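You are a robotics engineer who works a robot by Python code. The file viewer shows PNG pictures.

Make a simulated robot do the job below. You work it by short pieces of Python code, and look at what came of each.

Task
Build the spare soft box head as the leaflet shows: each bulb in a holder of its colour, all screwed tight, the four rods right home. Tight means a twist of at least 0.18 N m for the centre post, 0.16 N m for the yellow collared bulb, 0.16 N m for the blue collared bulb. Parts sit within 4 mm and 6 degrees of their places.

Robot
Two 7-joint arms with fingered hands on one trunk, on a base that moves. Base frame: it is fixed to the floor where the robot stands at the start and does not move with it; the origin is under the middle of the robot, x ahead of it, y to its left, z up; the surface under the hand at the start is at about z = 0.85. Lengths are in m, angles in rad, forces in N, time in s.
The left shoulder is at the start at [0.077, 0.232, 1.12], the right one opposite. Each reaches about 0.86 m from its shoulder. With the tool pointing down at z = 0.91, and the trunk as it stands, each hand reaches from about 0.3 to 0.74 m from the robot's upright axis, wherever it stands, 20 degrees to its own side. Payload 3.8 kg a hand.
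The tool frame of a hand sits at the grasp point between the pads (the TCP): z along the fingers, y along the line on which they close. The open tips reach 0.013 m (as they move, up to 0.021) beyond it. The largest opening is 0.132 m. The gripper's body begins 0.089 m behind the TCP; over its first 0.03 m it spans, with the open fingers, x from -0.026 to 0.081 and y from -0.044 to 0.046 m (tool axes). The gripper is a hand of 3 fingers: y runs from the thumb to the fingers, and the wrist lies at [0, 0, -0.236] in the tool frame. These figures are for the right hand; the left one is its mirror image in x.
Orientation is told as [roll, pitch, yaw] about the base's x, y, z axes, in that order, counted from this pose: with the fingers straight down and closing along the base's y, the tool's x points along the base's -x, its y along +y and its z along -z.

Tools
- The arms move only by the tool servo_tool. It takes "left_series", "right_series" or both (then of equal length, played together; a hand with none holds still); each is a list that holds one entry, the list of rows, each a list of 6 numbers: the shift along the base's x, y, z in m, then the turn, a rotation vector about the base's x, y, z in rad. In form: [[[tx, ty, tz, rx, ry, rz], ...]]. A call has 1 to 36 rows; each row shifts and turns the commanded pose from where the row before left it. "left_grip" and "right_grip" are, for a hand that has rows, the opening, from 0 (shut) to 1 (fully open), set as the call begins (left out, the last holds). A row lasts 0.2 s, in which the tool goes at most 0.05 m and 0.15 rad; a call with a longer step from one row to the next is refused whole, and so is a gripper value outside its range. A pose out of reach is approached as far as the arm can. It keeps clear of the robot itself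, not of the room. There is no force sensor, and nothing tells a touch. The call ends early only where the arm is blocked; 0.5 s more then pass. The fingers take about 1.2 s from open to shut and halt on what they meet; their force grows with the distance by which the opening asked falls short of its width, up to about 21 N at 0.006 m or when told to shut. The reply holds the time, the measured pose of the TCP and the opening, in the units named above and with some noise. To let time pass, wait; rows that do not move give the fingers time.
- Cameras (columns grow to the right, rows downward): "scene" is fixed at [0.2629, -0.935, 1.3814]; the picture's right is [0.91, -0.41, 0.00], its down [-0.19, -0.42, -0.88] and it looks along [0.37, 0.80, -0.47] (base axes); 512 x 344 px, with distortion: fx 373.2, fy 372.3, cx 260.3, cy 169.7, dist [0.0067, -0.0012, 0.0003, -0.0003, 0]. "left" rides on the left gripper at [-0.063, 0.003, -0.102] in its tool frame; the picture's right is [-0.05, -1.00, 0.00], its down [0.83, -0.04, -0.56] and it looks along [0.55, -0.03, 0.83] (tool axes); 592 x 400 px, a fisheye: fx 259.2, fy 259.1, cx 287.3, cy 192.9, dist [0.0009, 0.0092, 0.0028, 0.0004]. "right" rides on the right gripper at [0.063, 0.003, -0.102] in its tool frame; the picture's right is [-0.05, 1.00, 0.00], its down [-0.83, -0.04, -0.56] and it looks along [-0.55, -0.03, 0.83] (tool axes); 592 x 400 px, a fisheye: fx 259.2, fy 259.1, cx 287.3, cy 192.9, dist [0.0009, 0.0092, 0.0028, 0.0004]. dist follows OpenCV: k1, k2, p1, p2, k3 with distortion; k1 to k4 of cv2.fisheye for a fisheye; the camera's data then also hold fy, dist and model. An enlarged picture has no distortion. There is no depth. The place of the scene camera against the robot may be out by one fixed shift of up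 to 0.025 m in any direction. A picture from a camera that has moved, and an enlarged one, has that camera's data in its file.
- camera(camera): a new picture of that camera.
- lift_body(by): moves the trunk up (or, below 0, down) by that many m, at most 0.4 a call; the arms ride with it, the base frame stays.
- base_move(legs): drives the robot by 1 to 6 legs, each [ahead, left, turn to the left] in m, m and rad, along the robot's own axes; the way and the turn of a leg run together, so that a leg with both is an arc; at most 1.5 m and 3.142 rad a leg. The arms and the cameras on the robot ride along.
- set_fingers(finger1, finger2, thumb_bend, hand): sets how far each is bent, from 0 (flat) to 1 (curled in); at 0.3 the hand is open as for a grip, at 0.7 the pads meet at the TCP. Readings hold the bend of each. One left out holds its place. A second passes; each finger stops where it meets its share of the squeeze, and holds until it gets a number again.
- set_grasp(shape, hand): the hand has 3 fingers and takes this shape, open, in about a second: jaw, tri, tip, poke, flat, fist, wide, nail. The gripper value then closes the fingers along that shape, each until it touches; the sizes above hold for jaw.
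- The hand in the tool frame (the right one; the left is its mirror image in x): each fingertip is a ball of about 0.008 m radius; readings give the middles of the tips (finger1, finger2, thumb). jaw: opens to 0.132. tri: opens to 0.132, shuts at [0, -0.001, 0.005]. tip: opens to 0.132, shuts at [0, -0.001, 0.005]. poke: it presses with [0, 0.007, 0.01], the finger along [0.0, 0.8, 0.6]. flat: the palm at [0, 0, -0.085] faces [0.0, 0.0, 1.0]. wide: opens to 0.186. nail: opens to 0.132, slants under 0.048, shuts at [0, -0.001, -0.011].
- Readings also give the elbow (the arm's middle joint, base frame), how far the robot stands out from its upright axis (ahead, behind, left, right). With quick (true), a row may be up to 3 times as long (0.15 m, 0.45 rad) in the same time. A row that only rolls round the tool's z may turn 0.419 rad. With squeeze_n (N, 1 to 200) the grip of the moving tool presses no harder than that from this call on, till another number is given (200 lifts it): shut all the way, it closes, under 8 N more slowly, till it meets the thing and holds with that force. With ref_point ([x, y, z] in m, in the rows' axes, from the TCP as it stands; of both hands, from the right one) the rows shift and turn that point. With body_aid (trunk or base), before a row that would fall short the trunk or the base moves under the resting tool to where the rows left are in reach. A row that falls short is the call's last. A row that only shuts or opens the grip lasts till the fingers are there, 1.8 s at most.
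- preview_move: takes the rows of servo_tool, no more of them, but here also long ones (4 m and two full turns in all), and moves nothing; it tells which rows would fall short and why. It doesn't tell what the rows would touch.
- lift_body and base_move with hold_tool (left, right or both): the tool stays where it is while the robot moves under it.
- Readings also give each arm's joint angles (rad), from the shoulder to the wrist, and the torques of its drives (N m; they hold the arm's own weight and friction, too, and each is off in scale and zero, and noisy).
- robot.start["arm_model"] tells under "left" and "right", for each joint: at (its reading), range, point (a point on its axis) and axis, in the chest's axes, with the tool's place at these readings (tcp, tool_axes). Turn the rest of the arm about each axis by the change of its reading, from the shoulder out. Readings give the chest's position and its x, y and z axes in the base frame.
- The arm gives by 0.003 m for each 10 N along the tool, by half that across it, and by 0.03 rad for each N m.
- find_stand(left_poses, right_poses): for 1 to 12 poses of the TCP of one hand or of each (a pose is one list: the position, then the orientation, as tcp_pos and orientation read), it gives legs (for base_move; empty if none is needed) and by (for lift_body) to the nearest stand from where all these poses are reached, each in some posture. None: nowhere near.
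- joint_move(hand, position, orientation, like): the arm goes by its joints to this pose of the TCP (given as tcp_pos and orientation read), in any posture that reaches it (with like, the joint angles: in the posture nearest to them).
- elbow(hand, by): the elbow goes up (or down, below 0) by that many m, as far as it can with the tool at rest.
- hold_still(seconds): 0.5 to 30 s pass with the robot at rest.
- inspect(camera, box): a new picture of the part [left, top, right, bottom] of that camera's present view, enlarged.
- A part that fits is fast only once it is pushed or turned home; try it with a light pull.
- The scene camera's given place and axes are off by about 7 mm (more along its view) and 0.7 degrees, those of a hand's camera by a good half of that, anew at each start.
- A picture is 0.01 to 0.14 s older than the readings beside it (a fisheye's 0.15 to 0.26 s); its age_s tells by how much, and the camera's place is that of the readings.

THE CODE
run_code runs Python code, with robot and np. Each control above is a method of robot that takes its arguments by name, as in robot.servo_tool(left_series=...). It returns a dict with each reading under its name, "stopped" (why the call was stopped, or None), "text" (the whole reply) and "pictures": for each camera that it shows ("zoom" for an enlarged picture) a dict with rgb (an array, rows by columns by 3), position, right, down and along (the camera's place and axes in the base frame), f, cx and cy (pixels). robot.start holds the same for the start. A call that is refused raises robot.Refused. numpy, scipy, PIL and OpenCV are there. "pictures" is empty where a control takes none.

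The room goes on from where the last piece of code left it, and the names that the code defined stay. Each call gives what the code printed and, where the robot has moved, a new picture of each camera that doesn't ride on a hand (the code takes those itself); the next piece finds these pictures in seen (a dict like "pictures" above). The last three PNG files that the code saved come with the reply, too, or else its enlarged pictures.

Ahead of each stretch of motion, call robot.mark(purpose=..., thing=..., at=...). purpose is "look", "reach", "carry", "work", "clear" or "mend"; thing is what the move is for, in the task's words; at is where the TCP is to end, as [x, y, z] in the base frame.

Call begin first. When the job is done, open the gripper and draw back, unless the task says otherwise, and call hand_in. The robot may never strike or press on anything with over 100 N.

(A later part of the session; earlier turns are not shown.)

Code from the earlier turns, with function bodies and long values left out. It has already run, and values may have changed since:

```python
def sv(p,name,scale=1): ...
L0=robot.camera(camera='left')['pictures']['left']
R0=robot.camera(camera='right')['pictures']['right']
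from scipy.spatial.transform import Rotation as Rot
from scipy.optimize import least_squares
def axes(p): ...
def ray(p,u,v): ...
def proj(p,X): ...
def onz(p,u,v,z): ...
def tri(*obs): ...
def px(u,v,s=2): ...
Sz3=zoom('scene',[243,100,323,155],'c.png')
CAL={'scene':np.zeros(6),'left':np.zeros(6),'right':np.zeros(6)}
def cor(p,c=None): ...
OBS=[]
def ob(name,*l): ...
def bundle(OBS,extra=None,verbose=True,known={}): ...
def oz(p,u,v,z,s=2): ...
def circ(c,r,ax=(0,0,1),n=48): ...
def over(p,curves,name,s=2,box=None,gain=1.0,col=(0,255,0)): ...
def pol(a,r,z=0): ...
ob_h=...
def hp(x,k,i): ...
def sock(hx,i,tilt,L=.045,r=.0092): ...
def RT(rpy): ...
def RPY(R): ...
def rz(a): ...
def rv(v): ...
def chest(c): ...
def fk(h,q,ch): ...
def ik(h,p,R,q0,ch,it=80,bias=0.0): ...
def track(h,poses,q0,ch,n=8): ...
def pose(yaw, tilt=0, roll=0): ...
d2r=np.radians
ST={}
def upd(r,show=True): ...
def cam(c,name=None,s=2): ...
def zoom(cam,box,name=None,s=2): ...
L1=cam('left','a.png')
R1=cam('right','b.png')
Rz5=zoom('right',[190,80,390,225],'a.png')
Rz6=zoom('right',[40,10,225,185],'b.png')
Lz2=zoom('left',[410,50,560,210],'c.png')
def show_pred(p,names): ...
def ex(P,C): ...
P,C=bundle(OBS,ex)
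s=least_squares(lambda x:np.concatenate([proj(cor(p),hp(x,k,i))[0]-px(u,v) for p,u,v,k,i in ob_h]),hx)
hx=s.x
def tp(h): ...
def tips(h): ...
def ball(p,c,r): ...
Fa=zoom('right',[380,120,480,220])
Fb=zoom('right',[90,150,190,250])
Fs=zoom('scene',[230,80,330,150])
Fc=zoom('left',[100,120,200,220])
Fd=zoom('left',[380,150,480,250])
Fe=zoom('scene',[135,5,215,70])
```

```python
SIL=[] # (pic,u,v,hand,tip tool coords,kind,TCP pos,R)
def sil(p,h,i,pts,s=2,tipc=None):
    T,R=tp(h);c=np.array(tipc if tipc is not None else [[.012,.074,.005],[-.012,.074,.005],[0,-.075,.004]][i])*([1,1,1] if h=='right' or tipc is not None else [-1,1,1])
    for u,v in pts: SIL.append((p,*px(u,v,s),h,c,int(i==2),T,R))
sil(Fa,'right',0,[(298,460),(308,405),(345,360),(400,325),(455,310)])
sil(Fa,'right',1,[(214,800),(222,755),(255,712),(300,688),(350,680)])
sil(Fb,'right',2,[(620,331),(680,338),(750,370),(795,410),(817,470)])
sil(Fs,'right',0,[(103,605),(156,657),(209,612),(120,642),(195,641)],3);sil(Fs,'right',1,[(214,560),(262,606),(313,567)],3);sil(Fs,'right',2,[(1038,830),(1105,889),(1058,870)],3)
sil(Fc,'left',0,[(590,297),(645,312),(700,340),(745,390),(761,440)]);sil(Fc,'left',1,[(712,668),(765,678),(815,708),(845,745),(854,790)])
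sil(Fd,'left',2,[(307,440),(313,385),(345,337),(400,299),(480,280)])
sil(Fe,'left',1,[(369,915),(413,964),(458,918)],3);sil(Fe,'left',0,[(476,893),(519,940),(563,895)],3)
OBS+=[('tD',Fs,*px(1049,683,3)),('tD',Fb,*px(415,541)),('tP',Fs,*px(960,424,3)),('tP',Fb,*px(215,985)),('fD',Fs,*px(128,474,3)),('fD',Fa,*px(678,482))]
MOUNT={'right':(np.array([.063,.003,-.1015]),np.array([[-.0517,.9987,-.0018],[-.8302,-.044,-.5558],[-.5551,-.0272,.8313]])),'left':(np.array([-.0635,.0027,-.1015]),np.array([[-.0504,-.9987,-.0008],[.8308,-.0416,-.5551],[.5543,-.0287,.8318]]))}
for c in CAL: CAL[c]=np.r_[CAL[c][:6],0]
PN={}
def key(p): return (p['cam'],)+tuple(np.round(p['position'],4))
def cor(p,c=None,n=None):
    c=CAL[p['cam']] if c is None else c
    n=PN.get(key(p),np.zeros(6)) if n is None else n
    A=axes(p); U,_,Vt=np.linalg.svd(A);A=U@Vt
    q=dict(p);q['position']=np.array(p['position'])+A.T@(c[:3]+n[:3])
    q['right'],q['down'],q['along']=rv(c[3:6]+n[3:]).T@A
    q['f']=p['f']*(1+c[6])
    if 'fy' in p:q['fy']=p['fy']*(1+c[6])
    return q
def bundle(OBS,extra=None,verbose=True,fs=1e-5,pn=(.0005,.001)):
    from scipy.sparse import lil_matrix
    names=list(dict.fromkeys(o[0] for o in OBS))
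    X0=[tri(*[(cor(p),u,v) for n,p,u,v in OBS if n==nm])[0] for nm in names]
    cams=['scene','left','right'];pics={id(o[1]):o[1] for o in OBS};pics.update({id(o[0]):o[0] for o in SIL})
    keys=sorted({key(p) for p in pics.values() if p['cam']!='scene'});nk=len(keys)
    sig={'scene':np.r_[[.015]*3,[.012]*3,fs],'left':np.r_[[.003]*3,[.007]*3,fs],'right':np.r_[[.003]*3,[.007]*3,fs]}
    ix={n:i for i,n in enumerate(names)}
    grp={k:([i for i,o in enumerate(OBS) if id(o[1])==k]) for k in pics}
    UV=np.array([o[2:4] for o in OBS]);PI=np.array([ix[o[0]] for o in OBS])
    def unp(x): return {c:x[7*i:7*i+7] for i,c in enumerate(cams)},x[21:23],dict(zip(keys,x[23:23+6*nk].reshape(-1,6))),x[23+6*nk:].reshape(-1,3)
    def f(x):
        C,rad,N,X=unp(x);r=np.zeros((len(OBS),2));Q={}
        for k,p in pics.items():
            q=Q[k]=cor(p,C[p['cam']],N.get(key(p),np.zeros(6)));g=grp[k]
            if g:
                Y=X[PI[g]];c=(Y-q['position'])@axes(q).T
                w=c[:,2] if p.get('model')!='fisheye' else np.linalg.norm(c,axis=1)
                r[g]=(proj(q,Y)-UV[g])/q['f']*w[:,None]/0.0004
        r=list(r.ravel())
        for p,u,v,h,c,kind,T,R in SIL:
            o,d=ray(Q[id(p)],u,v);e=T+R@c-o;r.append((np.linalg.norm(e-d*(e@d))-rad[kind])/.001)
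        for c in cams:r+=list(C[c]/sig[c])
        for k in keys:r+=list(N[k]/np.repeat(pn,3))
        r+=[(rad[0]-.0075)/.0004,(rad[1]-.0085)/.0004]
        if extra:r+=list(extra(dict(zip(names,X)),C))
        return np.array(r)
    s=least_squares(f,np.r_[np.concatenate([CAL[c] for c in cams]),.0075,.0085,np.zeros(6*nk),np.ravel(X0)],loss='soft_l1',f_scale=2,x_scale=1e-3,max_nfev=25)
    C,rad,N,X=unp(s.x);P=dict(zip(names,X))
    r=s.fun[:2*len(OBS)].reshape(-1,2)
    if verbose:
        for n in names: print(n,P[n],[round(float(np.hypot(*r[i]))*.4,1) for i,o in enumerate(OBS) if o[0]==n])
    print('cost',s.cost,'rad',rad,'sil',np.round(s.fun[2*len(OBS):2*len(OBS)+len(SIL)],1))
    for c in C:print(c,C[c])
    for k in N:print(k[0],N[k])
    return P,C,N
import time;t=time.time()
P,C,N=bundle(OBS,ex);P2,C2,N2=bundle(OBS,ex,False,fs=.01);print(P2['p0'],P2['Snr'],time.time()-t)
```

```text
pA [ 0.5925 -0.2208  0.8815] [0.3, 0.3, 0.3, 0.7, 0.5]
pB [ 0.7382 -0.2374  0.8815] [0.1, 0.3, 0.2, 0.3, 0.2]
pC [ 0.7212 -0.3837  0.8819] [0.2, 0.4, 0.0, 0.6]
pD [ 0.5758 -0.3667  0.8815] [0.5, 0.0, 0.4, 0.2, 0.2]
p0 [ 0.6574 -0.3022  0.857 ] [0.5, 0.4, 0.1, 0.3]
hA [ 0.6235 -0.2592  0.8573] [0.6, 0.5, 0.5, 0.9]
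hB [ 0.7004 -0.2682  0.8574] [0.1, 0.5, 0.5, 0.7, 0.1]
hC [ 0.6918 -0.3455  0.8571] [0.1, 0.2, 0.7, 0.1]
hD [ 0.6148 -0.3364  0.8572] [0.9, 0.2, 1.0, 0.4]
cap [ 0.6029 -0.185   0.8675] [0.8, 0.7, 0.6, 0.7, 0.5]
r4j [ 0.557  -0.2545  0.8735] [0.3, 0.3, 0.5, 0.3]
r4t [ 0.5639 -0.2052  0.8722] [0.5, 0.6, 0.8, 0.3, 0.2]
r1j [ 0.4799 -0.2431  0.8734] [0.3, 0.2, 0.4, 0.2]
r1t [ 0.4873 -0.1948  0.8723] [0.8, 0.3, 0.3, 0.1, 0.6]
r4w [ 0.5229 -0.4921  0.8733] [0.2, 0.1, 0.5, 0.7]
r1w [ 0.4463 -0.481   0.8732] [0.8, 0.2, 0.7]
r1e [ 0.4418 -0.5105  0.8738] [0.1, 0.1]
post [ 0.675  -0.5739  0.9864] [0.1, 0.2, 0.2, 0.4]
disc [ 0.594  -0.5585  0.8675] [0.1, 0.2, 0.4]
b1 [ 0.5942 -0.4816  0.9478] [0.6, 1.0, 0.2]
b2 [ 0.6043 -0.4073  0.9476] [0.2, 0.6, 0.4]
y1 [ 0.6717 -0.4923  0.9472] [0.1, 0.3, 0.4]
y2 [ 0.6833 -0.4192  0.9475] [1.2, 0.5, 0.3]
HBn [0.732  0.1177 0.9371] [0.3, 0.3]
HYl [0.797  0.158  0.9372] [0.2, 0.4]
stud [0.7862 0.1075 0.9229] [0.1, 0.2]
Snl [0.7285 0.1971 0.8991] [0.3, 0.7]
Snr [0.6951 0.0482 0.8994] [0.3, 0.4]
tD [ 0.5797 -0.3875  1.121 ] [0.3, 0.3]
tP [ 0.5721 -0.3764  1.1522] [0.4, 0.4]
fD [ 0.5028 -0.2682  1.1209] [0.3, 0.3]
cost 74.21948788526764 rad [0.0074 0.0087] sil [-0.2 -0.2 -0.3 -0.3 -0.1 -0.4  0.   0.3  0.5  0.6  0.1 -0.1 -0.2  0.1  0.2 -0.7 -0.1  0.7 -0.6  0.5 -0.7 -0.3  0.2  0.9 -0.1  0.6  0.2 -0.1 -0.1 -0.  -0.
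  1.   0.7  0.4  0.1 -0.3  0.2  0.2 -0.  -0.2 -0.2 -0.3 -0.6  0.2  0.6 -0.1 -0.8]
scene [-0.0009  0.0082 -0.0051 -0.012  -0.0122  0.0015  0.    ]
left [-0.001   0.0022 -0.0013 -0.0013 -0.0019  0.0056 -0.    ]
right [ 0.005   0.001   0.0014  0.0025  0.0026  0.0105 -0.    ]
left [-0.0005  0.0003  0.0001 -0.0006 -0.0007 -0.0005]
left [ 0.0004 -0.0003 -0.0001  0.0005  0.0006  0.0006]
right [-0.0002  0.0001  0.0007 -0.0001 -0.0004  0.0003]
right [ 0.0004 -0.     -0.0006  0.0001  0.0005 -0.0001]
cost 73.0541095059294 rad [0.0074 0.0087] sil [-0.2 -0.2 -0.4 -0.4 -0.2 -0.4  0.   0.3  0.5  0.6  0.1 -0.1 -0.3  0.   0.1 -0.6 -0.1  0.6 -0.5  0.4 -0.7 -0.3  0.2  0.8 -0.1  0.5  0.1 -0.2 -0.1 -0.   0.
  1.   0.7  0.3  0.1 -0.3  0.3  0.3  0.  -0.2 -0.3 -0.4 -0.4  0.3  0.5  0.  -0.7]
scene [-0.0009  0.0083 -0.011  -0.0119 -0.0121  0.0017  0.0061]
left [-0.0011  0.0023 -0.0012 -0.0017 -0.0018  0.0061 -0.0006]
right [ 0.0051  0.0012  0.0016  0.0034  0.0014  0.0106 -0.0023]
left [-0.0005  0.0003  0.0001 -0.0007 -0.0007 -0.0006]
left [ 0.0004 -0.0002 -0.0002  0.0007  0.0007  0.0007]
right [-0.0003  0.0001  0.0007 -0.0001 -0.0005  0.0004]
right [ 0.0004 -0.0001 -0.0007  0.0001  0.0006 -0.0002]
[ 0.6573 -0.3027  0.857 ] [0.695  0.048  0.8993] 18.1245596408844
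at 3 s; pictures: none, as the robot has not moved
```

```python
CAL.update(C);PN.update(N)
s=least_squares(lambda x:np.concatenate([proj(cor(p),hp(x,k,i))[0]-px(u,v) for p,u,v,k,i in ob_h]),hx);hx=s.x;print(hx,np.abs(s.fun).max())
CMD={h:tp(h) for h in('left','right')}
def blend(wps,rad):
    # dense path through the waypoints, corners rounded
    def mix(a,b,s): return a[0]+(b[0]-a[0])*s,rv(Rot.from_matrix(b[1]@a[1].T).as_rotvec()*s)@a[1]
    out=[wps[0]];n=len(wps)
    for i in range(1,n):
        a,b=wps[i-1],wps[i]
        if i==n-1: st=out[-1];out+=[mix(st,b,s) for s in np.linspace(0,1,30)[1:]];break
        c=wps[i+1];r=rad[i-1] if hasattr(rad,'__len__') else rad
        s1=min(.5,r/max(np.linalg.norm(b[0]-a[0]),1e-6));s2=min(.5,r/max(np.linalg.norm(c[0]-b[0]),1e-6))
        e=mix(b,a,s1);g=mix(b,c,s2);st=out[-1];out+=[mix(st,e,s) for s in np.linspace(0,1,20)[1:]]
        out+=[mix(mix(e,b,s),mix(b,g,s),s) for s in np.linspace(0,1,12)[1:]]
    return out,mix
def plan(h,wps,v=.04,w=.13,rad=.04,n=None,ease=True,start=None):
    wps=[start or CMD[h]]+[(np.array(p,float),R) for p,R in wps];D,mix=blend(wps,rad)
    ds=[max(np.linalg.norm(b[0]-a[0])/v,Rot.from_matrix(b[1]@a[1].T).magnitude()/w) for a,b in zip(D,D[1:])]
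    S=np.r_[0,np.cumsum(ds)];L=S[-1]
    def prof(m):
        k=np.arange(m);return np.minimum(1,np.minimum((k+1)/2.2,(m-k)/2.8)) if ease else np.ones(m)
    m=1
    while prof(m).sum()<L-1e-9:m+=1
    if n:m=max(m,n)
    ss=np.cumsum(prof(m));ss=ss/ss[-1]*L;out=[]
    for s in ss:
        i=min(max(np.searchsorted(S,s),1),len(S)-1);out.append(mix(D[i-1],D[i],np.clip((s-S[i-1])/max(S[i]-S[i-1],1e-12),0,1)))
    out[-1]=wps[-1];return out
def rows(h,ps):
    prev=CMD[h];o=[]
    for p,R in ps: o.append([float(x) for x in np.r_[p-prev[0],Rot.from_matrix(R@prev[1].T).as_rotvec()]]);prev=(p,R)
    return o
def rep(h):
    p,R=tp(h);print(h,'t',ST['time_s'],'tcp',p,'err mm',np.round((p-CMD[h][0])*1e3,1),'mrad',np.round(Rot.from_matrix(R@CMD[h][1].T).as_rotvec()*1e3,0),'w',ST[h+'_gripper_width'],'\n   q',ST[h+'_joint angles'],'tq',ST[h+'_joint torques'],'elb',ST[h+'_elbow'])
def play(left=None,right=None,show=True,**kw):
    P_={h:ps for h,ps in(('left',left),('right',right)) if ps is not None};n=max(len(x) for x in P_.values())
    for h in P_:P_[h]=list(P_[h])+[P_[h][-1]]*(n-len(P_[h]))
    for i in range(0,n,36):
        a={h+'_series':[rows(h,ps[i:i+36])] for h,ps in P_.items()}
        r=upd(robot.servo_tool(**a,**kw),False)
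        for h,ps in P_.items():CMD[h]=ps[i:i+36][-1]
        ex_={k:v for k,v in r.items() if k not in robot.start}
        if ex_:print(ex_)
        if r.get('stopped'):
            print(r['text']);break
    if show:
        for h in P_:rep(h)
    return r
def prev(h,ps): print(robot.preview_move(**{h+'_series':[rows(h,ps[:36])]})['text'])
def curch(): return np.array(ST['chest position']),np.array(ST['chest axes']).T
TILT=d2r(30)
def sax(hx,i): return pol(hx[2]+np.pi/4+i*np.pi/2,np.sin(TILT),np.cos(TILT))
G=hp(hx,'M',2)-.014*sax(hx,2);RL=pose(d2r(24),d2r(65));TL=G-.004*RL[:,2]
ps=plan('left',[(TL-RL[:,2]*.06,RL)]);print(len(ps),TL);prev('left',ps+plan('left',[(TL,RL),(TL+[-.165,-.113,0],RL)],start=ps[-1]))
for o in track('left',ps[::2],ST['left_joint angles'],curch(),2):print(o)
```

```text
[ 0.7857  0.1059 -0.2237  0.0548  0.9367  0.1072  0.8992  0.9237] 1.176476759774431
11 [0.6975 0.0511 0.8888]
every row is in reach
left fingertips at the last pose, as now bent (base frame): [[0.512, 0.009, 0.897], [0.502, 0.005, 0.876], [0.567, -0.129, 0.887]]
(array([ 2.5187,  0.7714, -1.409 ,  1.3615, -1.0701,  1.771 , -0.3835]), 3.644253836276714e-06, array([0.2149, 0.2149, 1.2992]))
(array([ 2.4847,  0.7676, -1.4678,  1.5437, -1.2953,  1.5453, -0.2774]), 3.2798884736339766e-05, array([0.2205, 0.2189, 1.2884]))
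(array([ 2.4474,  0.7212, -1.5693,  1.686 , -1.596 ,  1.3507, -0.0911]), 6.49107291804649e-05, array([0.2351, 0.2131, 1.2739]))
(array([ 2.3944,  0.6192, -1.7018,  1.7473, -1.9672,  1.2416,  0.1627]), 7.819825655890182e-05, array([0.2603, 0.1952, 1.2499]))
(array([ 2.2995,  0.4663, -1.8368,  1.6931, -2.3592,  1.2424,  0.415 ]), 8.49718544633663e-05, array([0.2914, 0.1669, 1.2064]))
(array([ 2.2281,  0.3695, -1.9057,  1.6049, -2.5518,  1.2685,  0.5219]), 2.0155262698229854e-05, array([0.3062, 0.1484, 1.1735]))
at 3 s; pictures: scene
```

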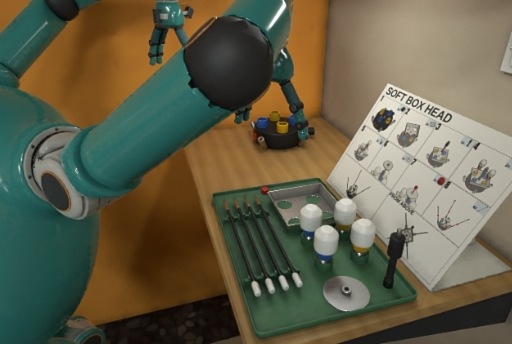

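```python
robot.mark(purpose='reach',thing='soft box head hub',at=TL.tolist())
r=play(left=ps,left_grip=0.33);print(r['text'])
L2=cam('left','a.png');Lz3=zoom('left',[200,60,400,260])
def hubcv(hx): return sum([sock(hx,i,TILT,.04) for i in range(4)],[])+[circ(hp(hx,'H',i),.018) for i in range(4)]+[circ([hx[0],hx[1],hx[4]-.026],.0815),[hp(hx,'S',0)]]
over(Lz3,hubcv(hx),'b.png')
Sz5=zoom('scene',[200,95,320,175]);over(Sz5,hubcv(hx)+[ball(Sz5,t,.0075) for t in tips('left')],'c.png',3)
```

```text
{"left joints allow a turn about the tool's z of": [4.014, -2.793]}
left t 5.3 tcp [0.6473 0.0295 0.9134] err mm [-0.6  0.5 -0.8] mrad [ 3. -6. -4.] w 0.0427 
   q [2.199, 0.374, -1.887, 1.602, -2.574, 1.279, 0.506] tq [14.09, 5.94, 4.42, -2.42, -0.74, 0.64, -0.03] elb [0.3075, 0.1519, 1.1684]
time_s: 5.3
left_tcp_pos: [0.6473, 0.0295, 0.9134]
left_orientation: [0.001, -1.141, 0.414]
left_gripper_width: 0.0427
left_shape: jaw
left_bend: [0.57, 0.57, 0.57]
left_fingertips: [[-0.0115, 0.0301, 0.0052], [0.0118, 0.0292, 0.0051], [-0.0002, -0.0306, 0.0041]]
left_joint angles: [2.199, 0.374, -1.887, 1.602, -2.574, 1.279, 0.506]
left_joint torques: [14.09, 5.94, 4.42, -2.42, -0.74, 0.64, -0.03]
left_elbow: [0.3075, 0.1519, 1.1684]
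right_tcp_pos: [0.5541, -0.3206, 1.1041]
right_orientation: [-0.001, 0.001, 0.502]
right_gripper_width: 0.1319
right_shape: jaw
right_bend: [0.3, 0.3, 0.3]
right_fingertips: [[0.0121, 0.0736, 0.0046], [-0.0119, 0.0741, 0.0054], [0.0002, -0.0755, 0.0043]]
right_joint angles: [0.394, 2.215, 0.38, 1.834, 2.258, -1.682, -1.019]
right_joint torques: [6.69, 7.91, 4.43, -2.92, 0.03, -0.01, 0.06]
right_elbow: [0.3887, -0.5631, 1.2871]
left joints allow a turn about the tool's z of: [4.014, -2.793]
trunk travel left (down, up): [-0.4, 0.082]
robot x, y, heading: [0.0455, -0.1916, 0.5]
stands out: [0.66, 0.28, 0.304, 0.573]
chest position: [0.0745, -0.1752, 1.1034]
chest axes: [[0.8041, 0.4401, -0.3997], [-0.4801, 0.8772, 0.0], [0.3506, 0.1919, 0.9167]]
at 5 s; pictures: scene, a.png, b.png, c.png
```

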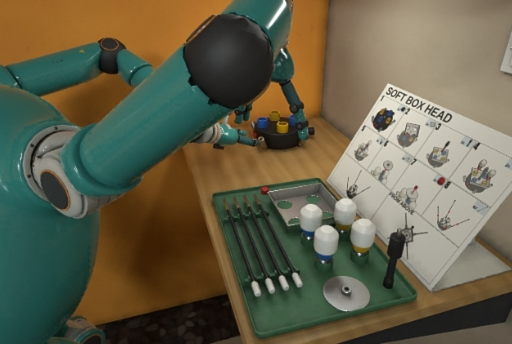

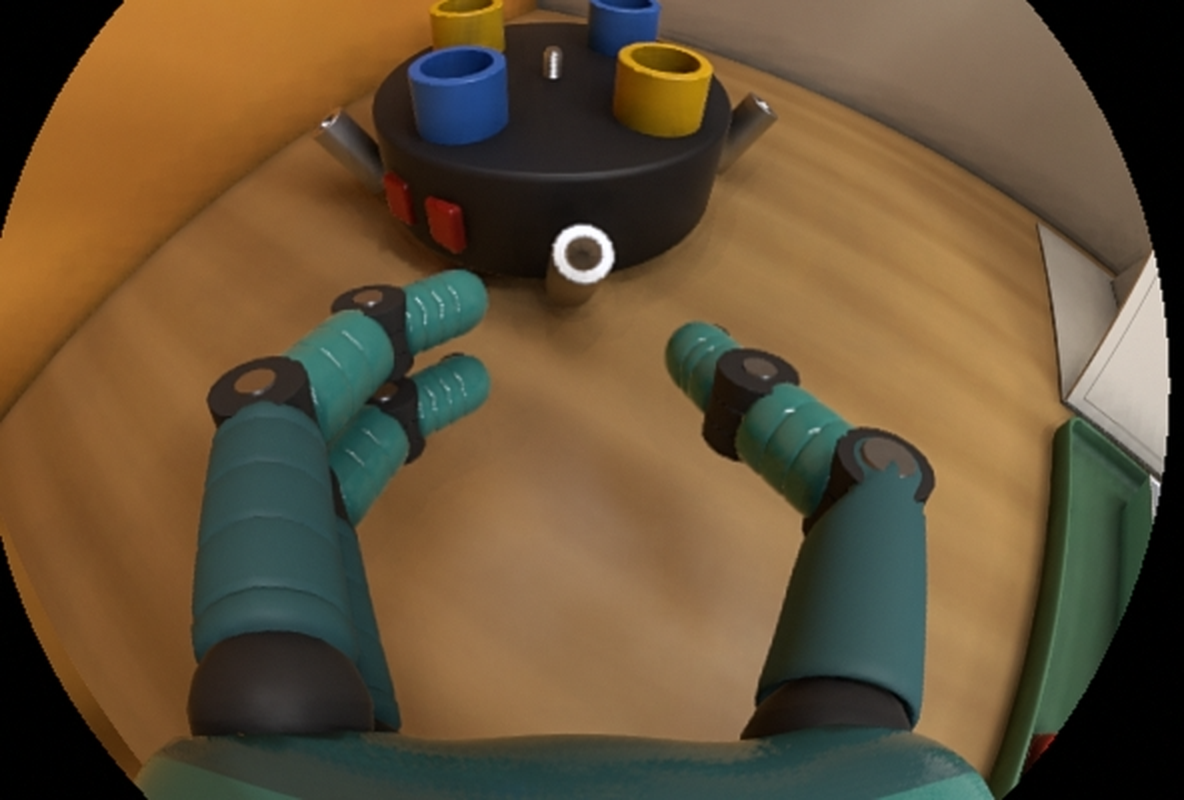

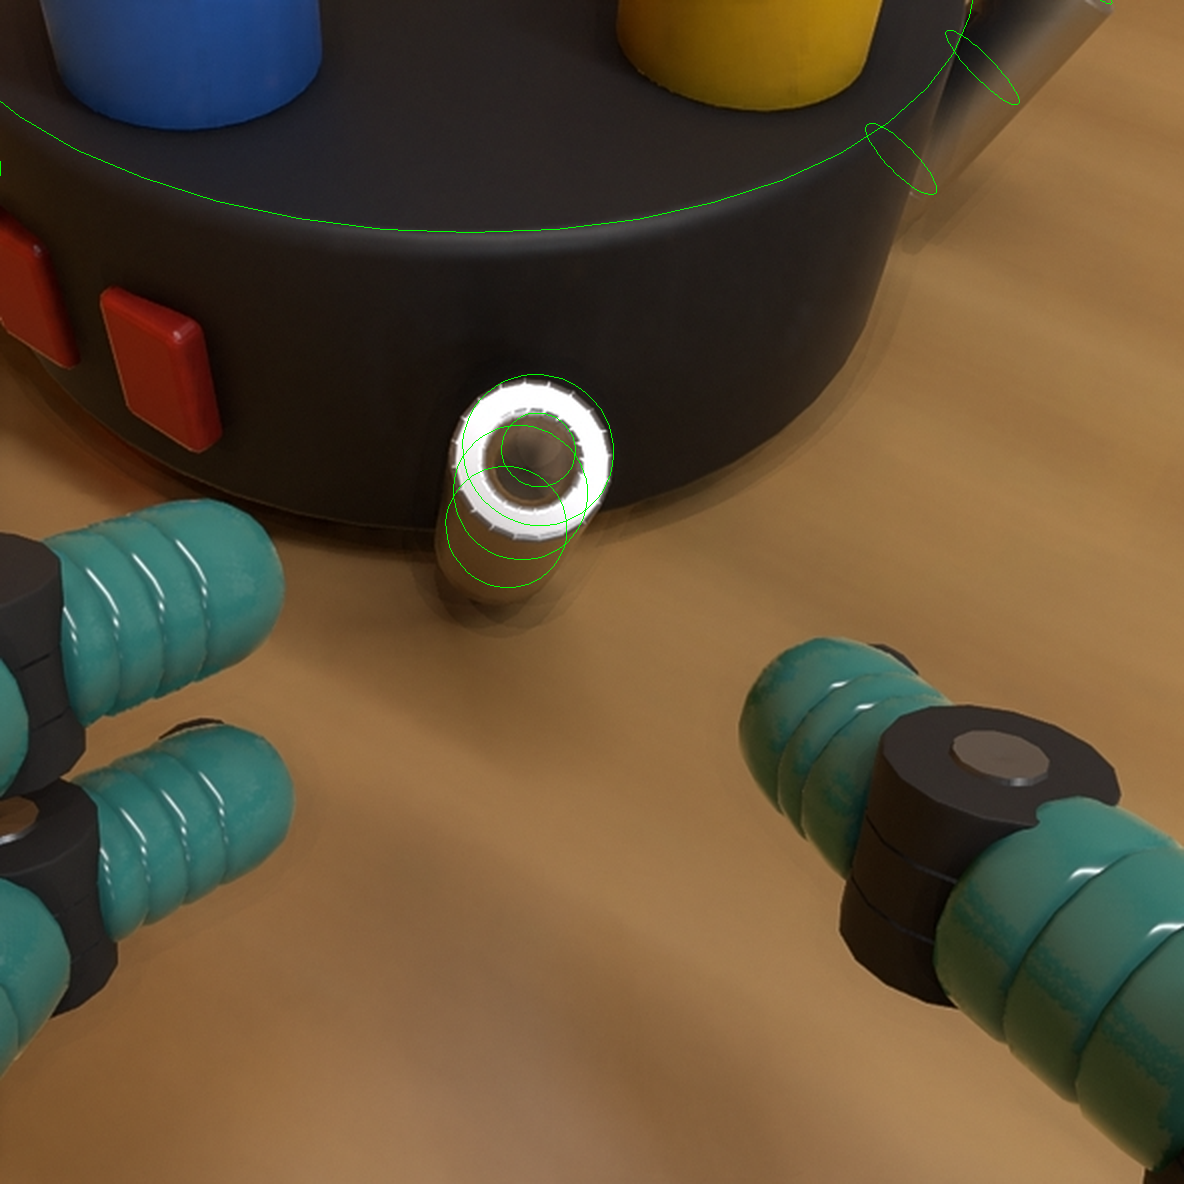

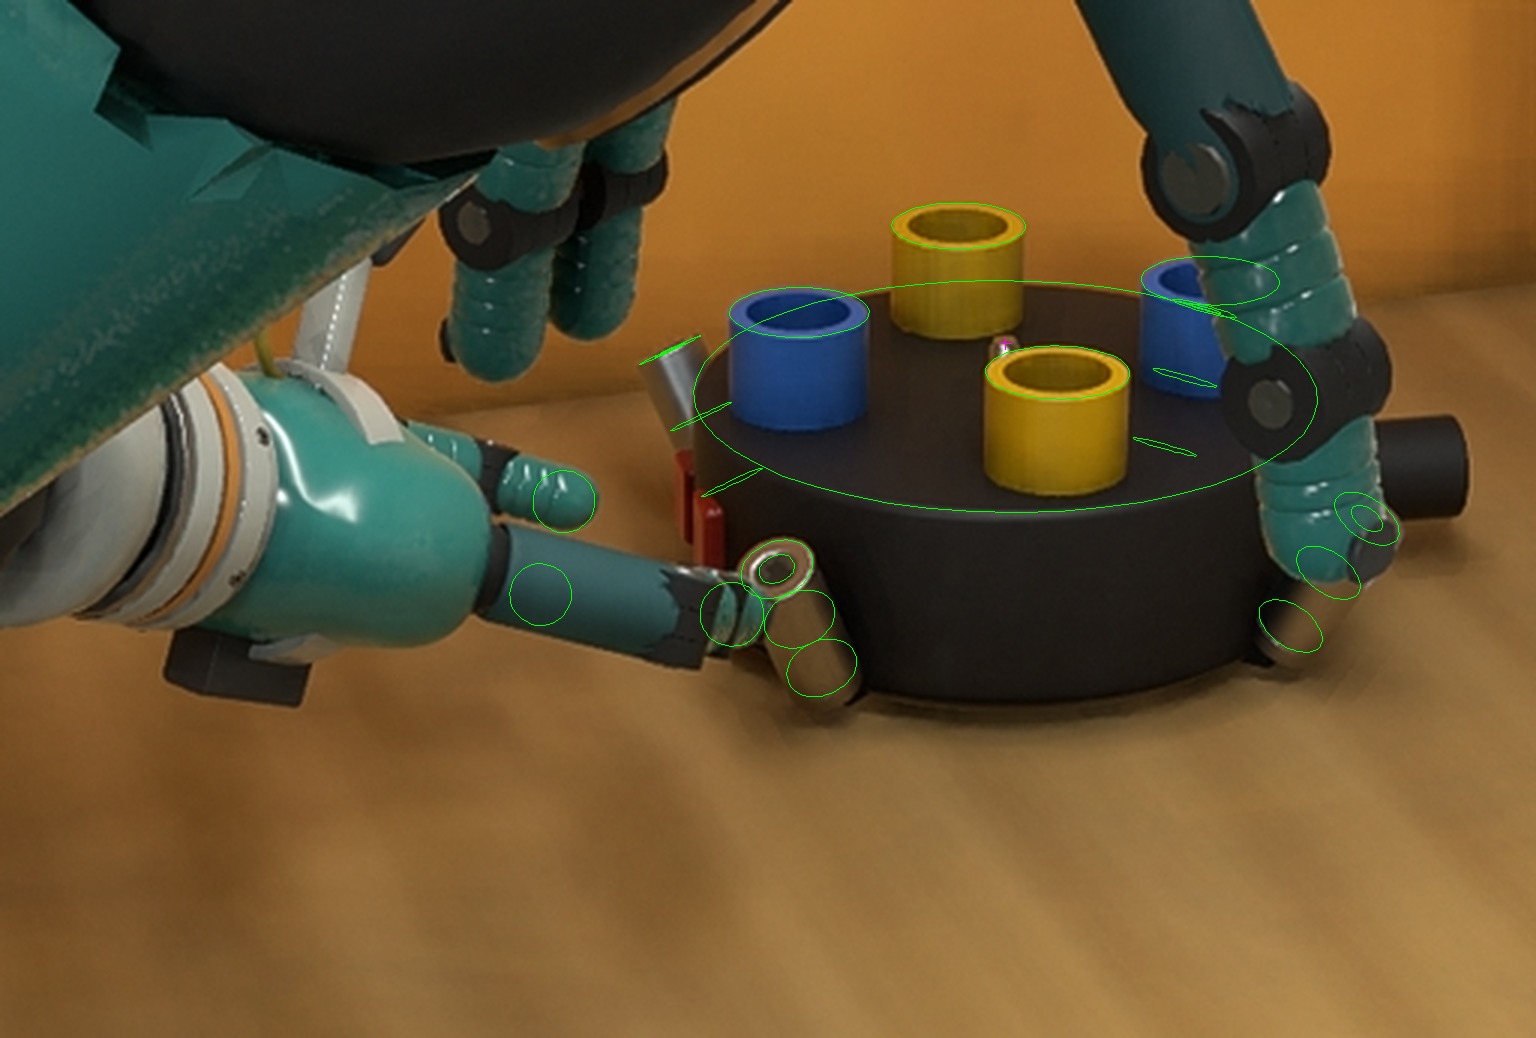

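```python
Lz4=zoom('left',[195,0,365,90],'a.png');Lz5=zoom('left',[140,30,240,130],'b.png');Lz6=zoom('left',[320,20,410,110],'c.png')
```

```text
at 5 s; pictures: a.png, b.png, c.png
```

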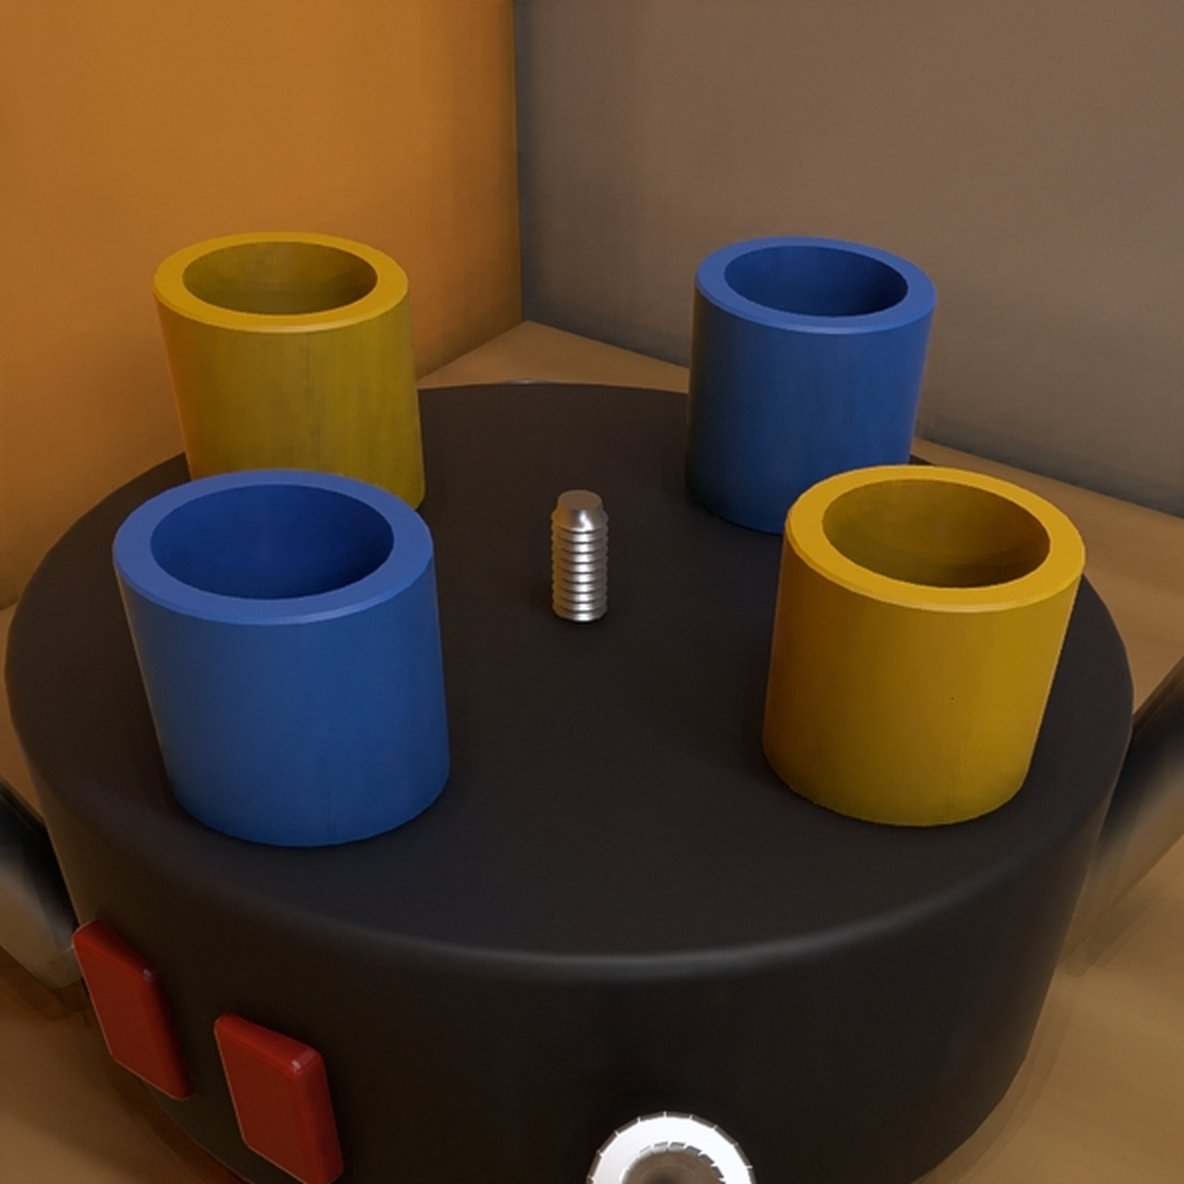

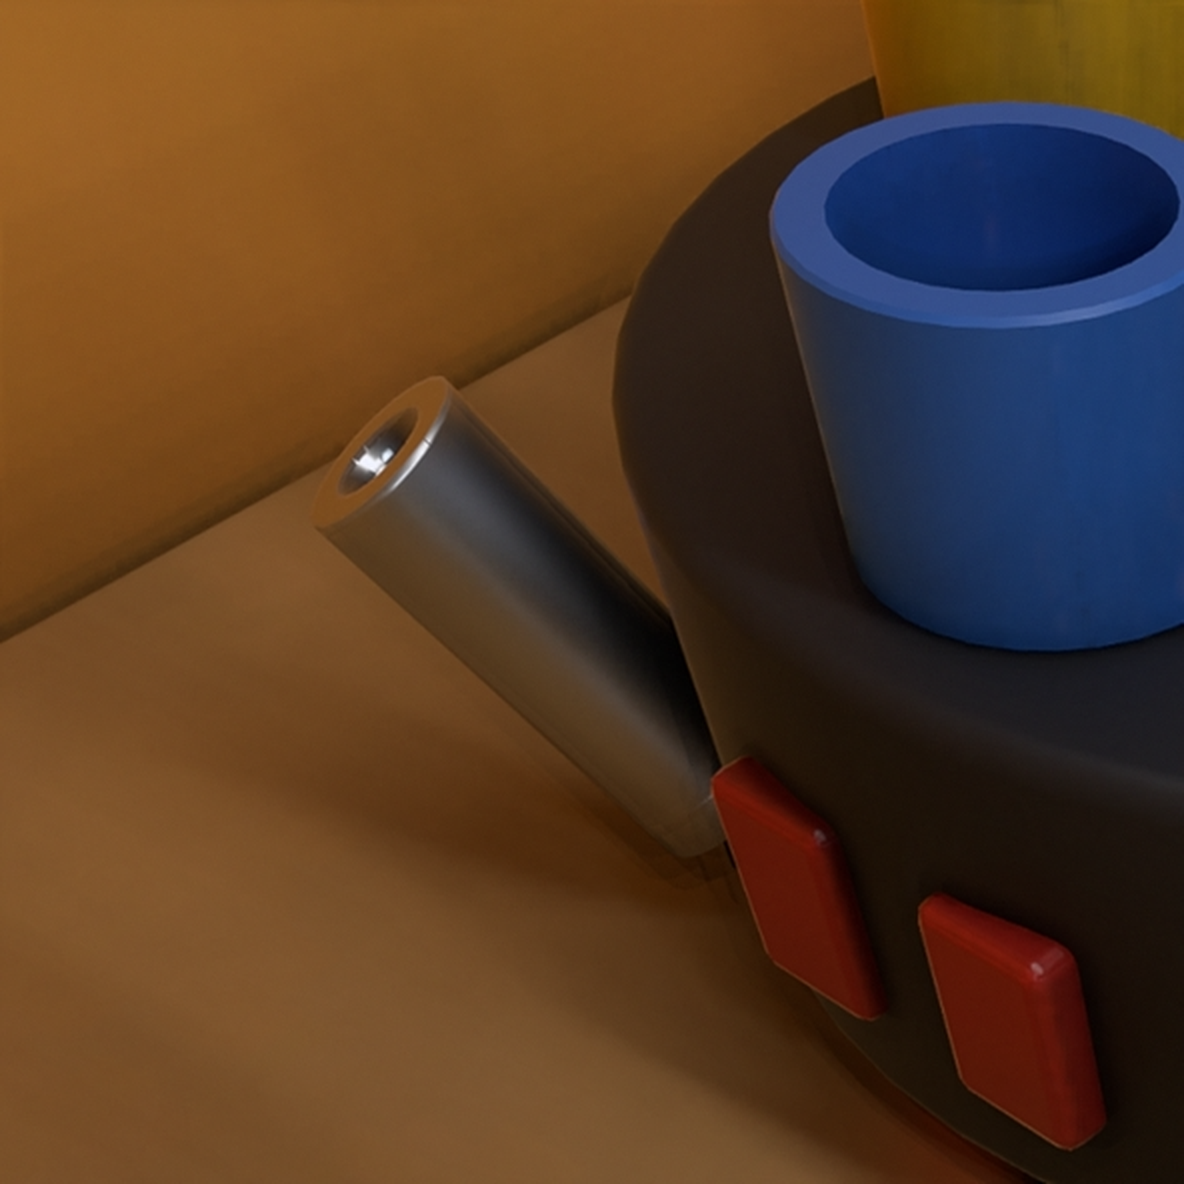

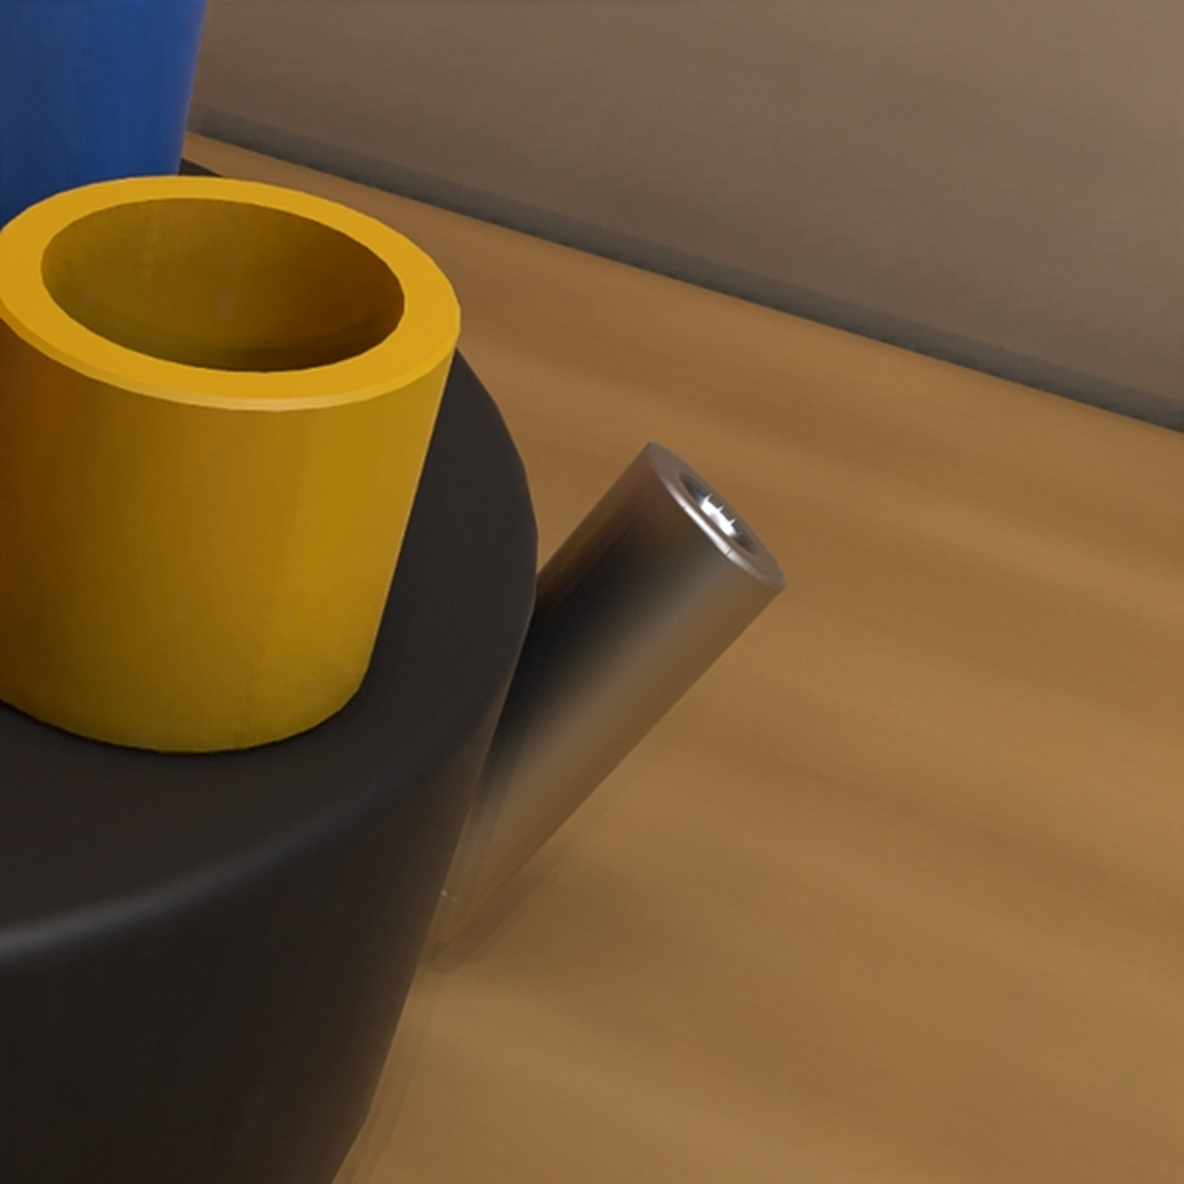

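```python
ob('HBn',(Lz4,272,539));ob('HYl',(Lz4,280,276));ob('stud',(Lz4,580,497));ob('Snl',(Lz5,379,451));ob('Snr',(Lz3,533,461))
ob('HYn',(Lz4,935,530),(Sz3,507,296));ob('HBf',(Lz4,816,279),(Sz3,656,206));ob('Sfr',(Lz6,718,513),(Sz3,810,441))
def ex(P,C):
    return [(P[a][2]-P[b][2])/.0003 for a,b in [('pA','pB'),('pA','pC'),('pA','pD'),('hA','hC'),('hB','hD'),('hA','hB'),('b1','y2'),('b2','y1'),('b1','b2'),('r1j','r4w'),('r4j','r1w'),('r1j','r1w'),('HBn','HYl'),('HBn','HYn'),('HBn','HBf'),('Snr','Snl'),('Snr','Sfr')]]
P,C,N=bundle(OBS,ex,False);CAL.update(C);PN.update(N)
for n in ['HBn','HYl','HYn','HBf','stud','Snl','Snr','Sfr','p0','post']:print(n,P[n])
def e_circ(p,uv,c,ax,r,s=2):
    q=cor(p);o_=[]
    for u,v in uv:
        o,d=ray(q,*px(u,v,s));X=o+d*((c-o)@ax)/(d@ax);rr=X-c;n=rr/np.linalg.norm(rr);t=np.cross(ax,n)
        m=np.cross(t,d);m/=np.linalg.norm(m);o_.append((np.linalg.norm(rr)-r)*abs(m@n))
    return o_
def e_cyl(p,uv,c,ax,r,s=2):
    q=cor(p);o_=[]
    for u,v in uv:
        o,d=ray(q,*px(u,v,s));m=np.cross(d,ax);m/=np.linalg.norm(m);o_.append(abs((c-o)@m)-r)
    return o_
def e_pt(p,u,v,X,s=2):
    q=cor(p);o,d=ray(q,*px(u,v,s));e=X-o;e=e-d*(e@d);return list(e)
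Z=np.array([0,0,1.])
def fh(x):
    global TILT
    TILT=x[8];ri,ro,rs,zt,rst=x[9:14];r=[]
    for i,uv in {2:[(151,545),(392,536),(275,485),(270,600)],3:[(822,522),(1050,545),(925,479),(950,587)],1:[(183,279),(377,278),(280,242),(283,314)],0:[(724,275),(907,287),(810,245),(822,316)]}.items(): r+=e_circ(Lz4,uv,hp(x,'H',i),Z,ri)
    r+=e_cyl(Lz4,[(125,600),(168,770),(438,600),(449,760)],hp(x,'H',2),Z,ro)+e_cyl(Lz4,[(780,570),(763,730),(1075,600),(1032,760)],hp(x,'H',3),Z,ro)
    r+=e_circ(Lz4,[(305,847)],np.r_[hp(x,'H',2)[:2],zt],Z,ro)+e_circ(Lz4,[(920,826)],np.r_[hp(x,'H',3)[:2],zt],Z,ro)
    r+=e_cyl(Lz4,[(552,540),(608,540),(553,600),(606,600)],hp(x,'S',0),Z,rst)+e_pt(Lz4,580,497,hp(x,'S',0))
    r+=e_pt(Lz5,379,451,hp(x,'M',1))+e_cyl(Lz5,[(460,392),(560,503),(660,612),(330,543),(500,697),(660,840)],hp(x,'M',1),sax(x,1),rs)
    r+=e_pt(Lz6,718,513,hp(x,'M',3))+e_cyl(Lz6,[(640,455),(545,563),(775,597),(650,733),(520,873)],hp(x,'M',3),sax(x,3),rs)+e_pt(Lz3,533,461,hp(x,'M',2))
    for p,u,v,k,i in ob_h:r+=list(np.array(e_pt(p,u,v,hp(x,k,i)))*.5)
    return np.array(r)*1e3
s=least_squares(fh,np.r_[hx[:8],d2r(30),.0135,.018,.0095,.91,.0035],x_scale=1e-3);hx=s.x;print(hx,np.degrees(hx[[2,8]]),np.round(s.fun,1));TILT=hx[8]
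```

```text
cost 82.72397490151305 rad [0.0075 0.0088] sil [-0.3 -0.2 -0.3 -0.3 -0.2 -0.4  0.   0.4  0.5  0.6 -0.  -0.1 -0.1  0.2  0.3 -0.8 -0.1  0.6 -0.6  0.5 -0.8 -0.2  0.2  0.8 -0.1  0.6  0.2 -0.1 -0.   0.   0.
  1.   0.8  0.4  0.2 -0.3  0.1  0.2  0.  -0.1 -0.1 -0.3 -0.4  0.   0.6  0.1 -1. ]
scene [-0.0003  0.0078 -0.0047 -0.0125 -0.013   0.0018  0.    ]
left [-0.0007  0.0018 -0.0014 -0.003  -0.0019  0.005  -0.    ]
right [ 0.005   0.0011  0.0016  0.0031  0.0029  0.0099 -0.    ]
left [-0.0007  0.0004  0.0002 -0.0006 -0.0008 -0.0006]
left [ 0.0003 -0.0001 -0.0002  0.0006  0.0007  0.0007]
left [ 0.0003 -0.0002 -0.     -0.0001  0.0001  0.    ]
right [-0.0003  0.0001  0.0007 -0.0002 -0.0006  0.0002]
right [ 0.0004 -0.0001 -0.0006  0.0002  0.0006 -0.0001]
HBn [0.7318 0.1182 0.9363]
HYl [0.797  0.1589 0.9364]
HYn [0.7731 0.0527 0.9363]
HBf [0.8385 0.0937 0.9363]
stud [0.7847 0.1057 0.9239]
Snl [0.728  0.1969 0.8988]
Snr [0.6947 0.0485 0.8989]
Sfr [0.8422 0.0148 0.8989]
p0 [ 0.6572 -0.3021  0.8569]
post [ 0.6751 -0.5737  0.9863]
[ 0.7851  0.1058 -0.2239  0.0547  0.9362  0.1074  0.8989  0.9241  0.5132  0.0135  0.0179  0.0097  0.9107  0.0039] [-12.8309  29.4057] [ 0.1 -0.2 -0.1  0.2  0.2 -0.  -0.   0.  -0.   0.  -0.1 -0.   0.1 -0.1  0.1  0.  -0.1 -0.2  0.  -0.2  0.1  0.1  0.1  0.2  0.  -0.   0.   0.1  0.  -0.1 -0.1
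 -0.  -0.3 -0.1  0.  -0.   0.3 -0.2 -0.6  0.2 -0.1 -0.5 -0.   0.  -0.1 -0.   0.3  0.1  0.2  0.2  0.1  0.   0.1 -0.1 -0.1 -0.3  0.1 -0.1 -0.2 -0.  -0.  -0.1
 -0.1  0.  -0.   0.1 -0.1 -0.1 -0.1  0.1  0.  -0.1  0.  -0.1  0.   0.   0.1 -0.4  0.2  0.   0.1 -0.1 -0.   0.1  0.1  0.3  0.4 -0.2  0.4 -0.3  0.3 -0.2]
at 5 s; pictures: none, as the robot has not moved
```

```python
TILT=d2r(29.7)
G=hp(hx,'M',2)-.014*sax(hx,2);TL=G-.004*RL[:,2]
r=play(left=plan('left',[(TL,RL)],v=.025))
def grip(h,g,n=1,**kw): return play(**{h:[CMD[h]]*n,h+'_grip':g},**kw)
r=grip('left',0);print(ST['left_fingertips'])
L3=cam('left','a.png');Sz6=zoom('scene',[220,100,320,170]);over(Sz6,hubcv(hx),'b.png',3)
```

```text
{"left joints allow a turn about the tool's z of": [3.84, -2.793]}
left t 6.4 tcp [0.6965 0.0509 0.8875] err mm [-0.2  0.1 -0.9] mrad [ 3. -1. -3.] w 0.0426 
   q [2.119, 0.309, -1.901, 1.342, -2.599, 1.121, 0.428] tq [15.36, 6.09, 4.1, -2.08, -0.74, 0.39, 0.08] elb [0.3131, 0.1398, 1.1362]
{"left joints allow a turn about the tool's z of": [3.84, -2.793]}
left t 8.1 tcp [0.6965 0.0509 0.8873] err mm [-0.2  0.1 -1.1] mrad [ 3. -1. -1.] w 0.0123 
   q [2.119, 0.309, -1.901, 1.342, -2.601, 1.121, 0.429] tq [15.03, 5.91, 4.59, -2.95, -0.59, 0.61, -0.11] elb [0.3131, 0.1398, 1.1362]
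[[-0.0123, 0.0128, 0.0053], [0.0122, 0.0126, 0.0048], [0.0006, -0.015, 0.0036]]
at 8 s; pictures: scene, a.png, b.png
```

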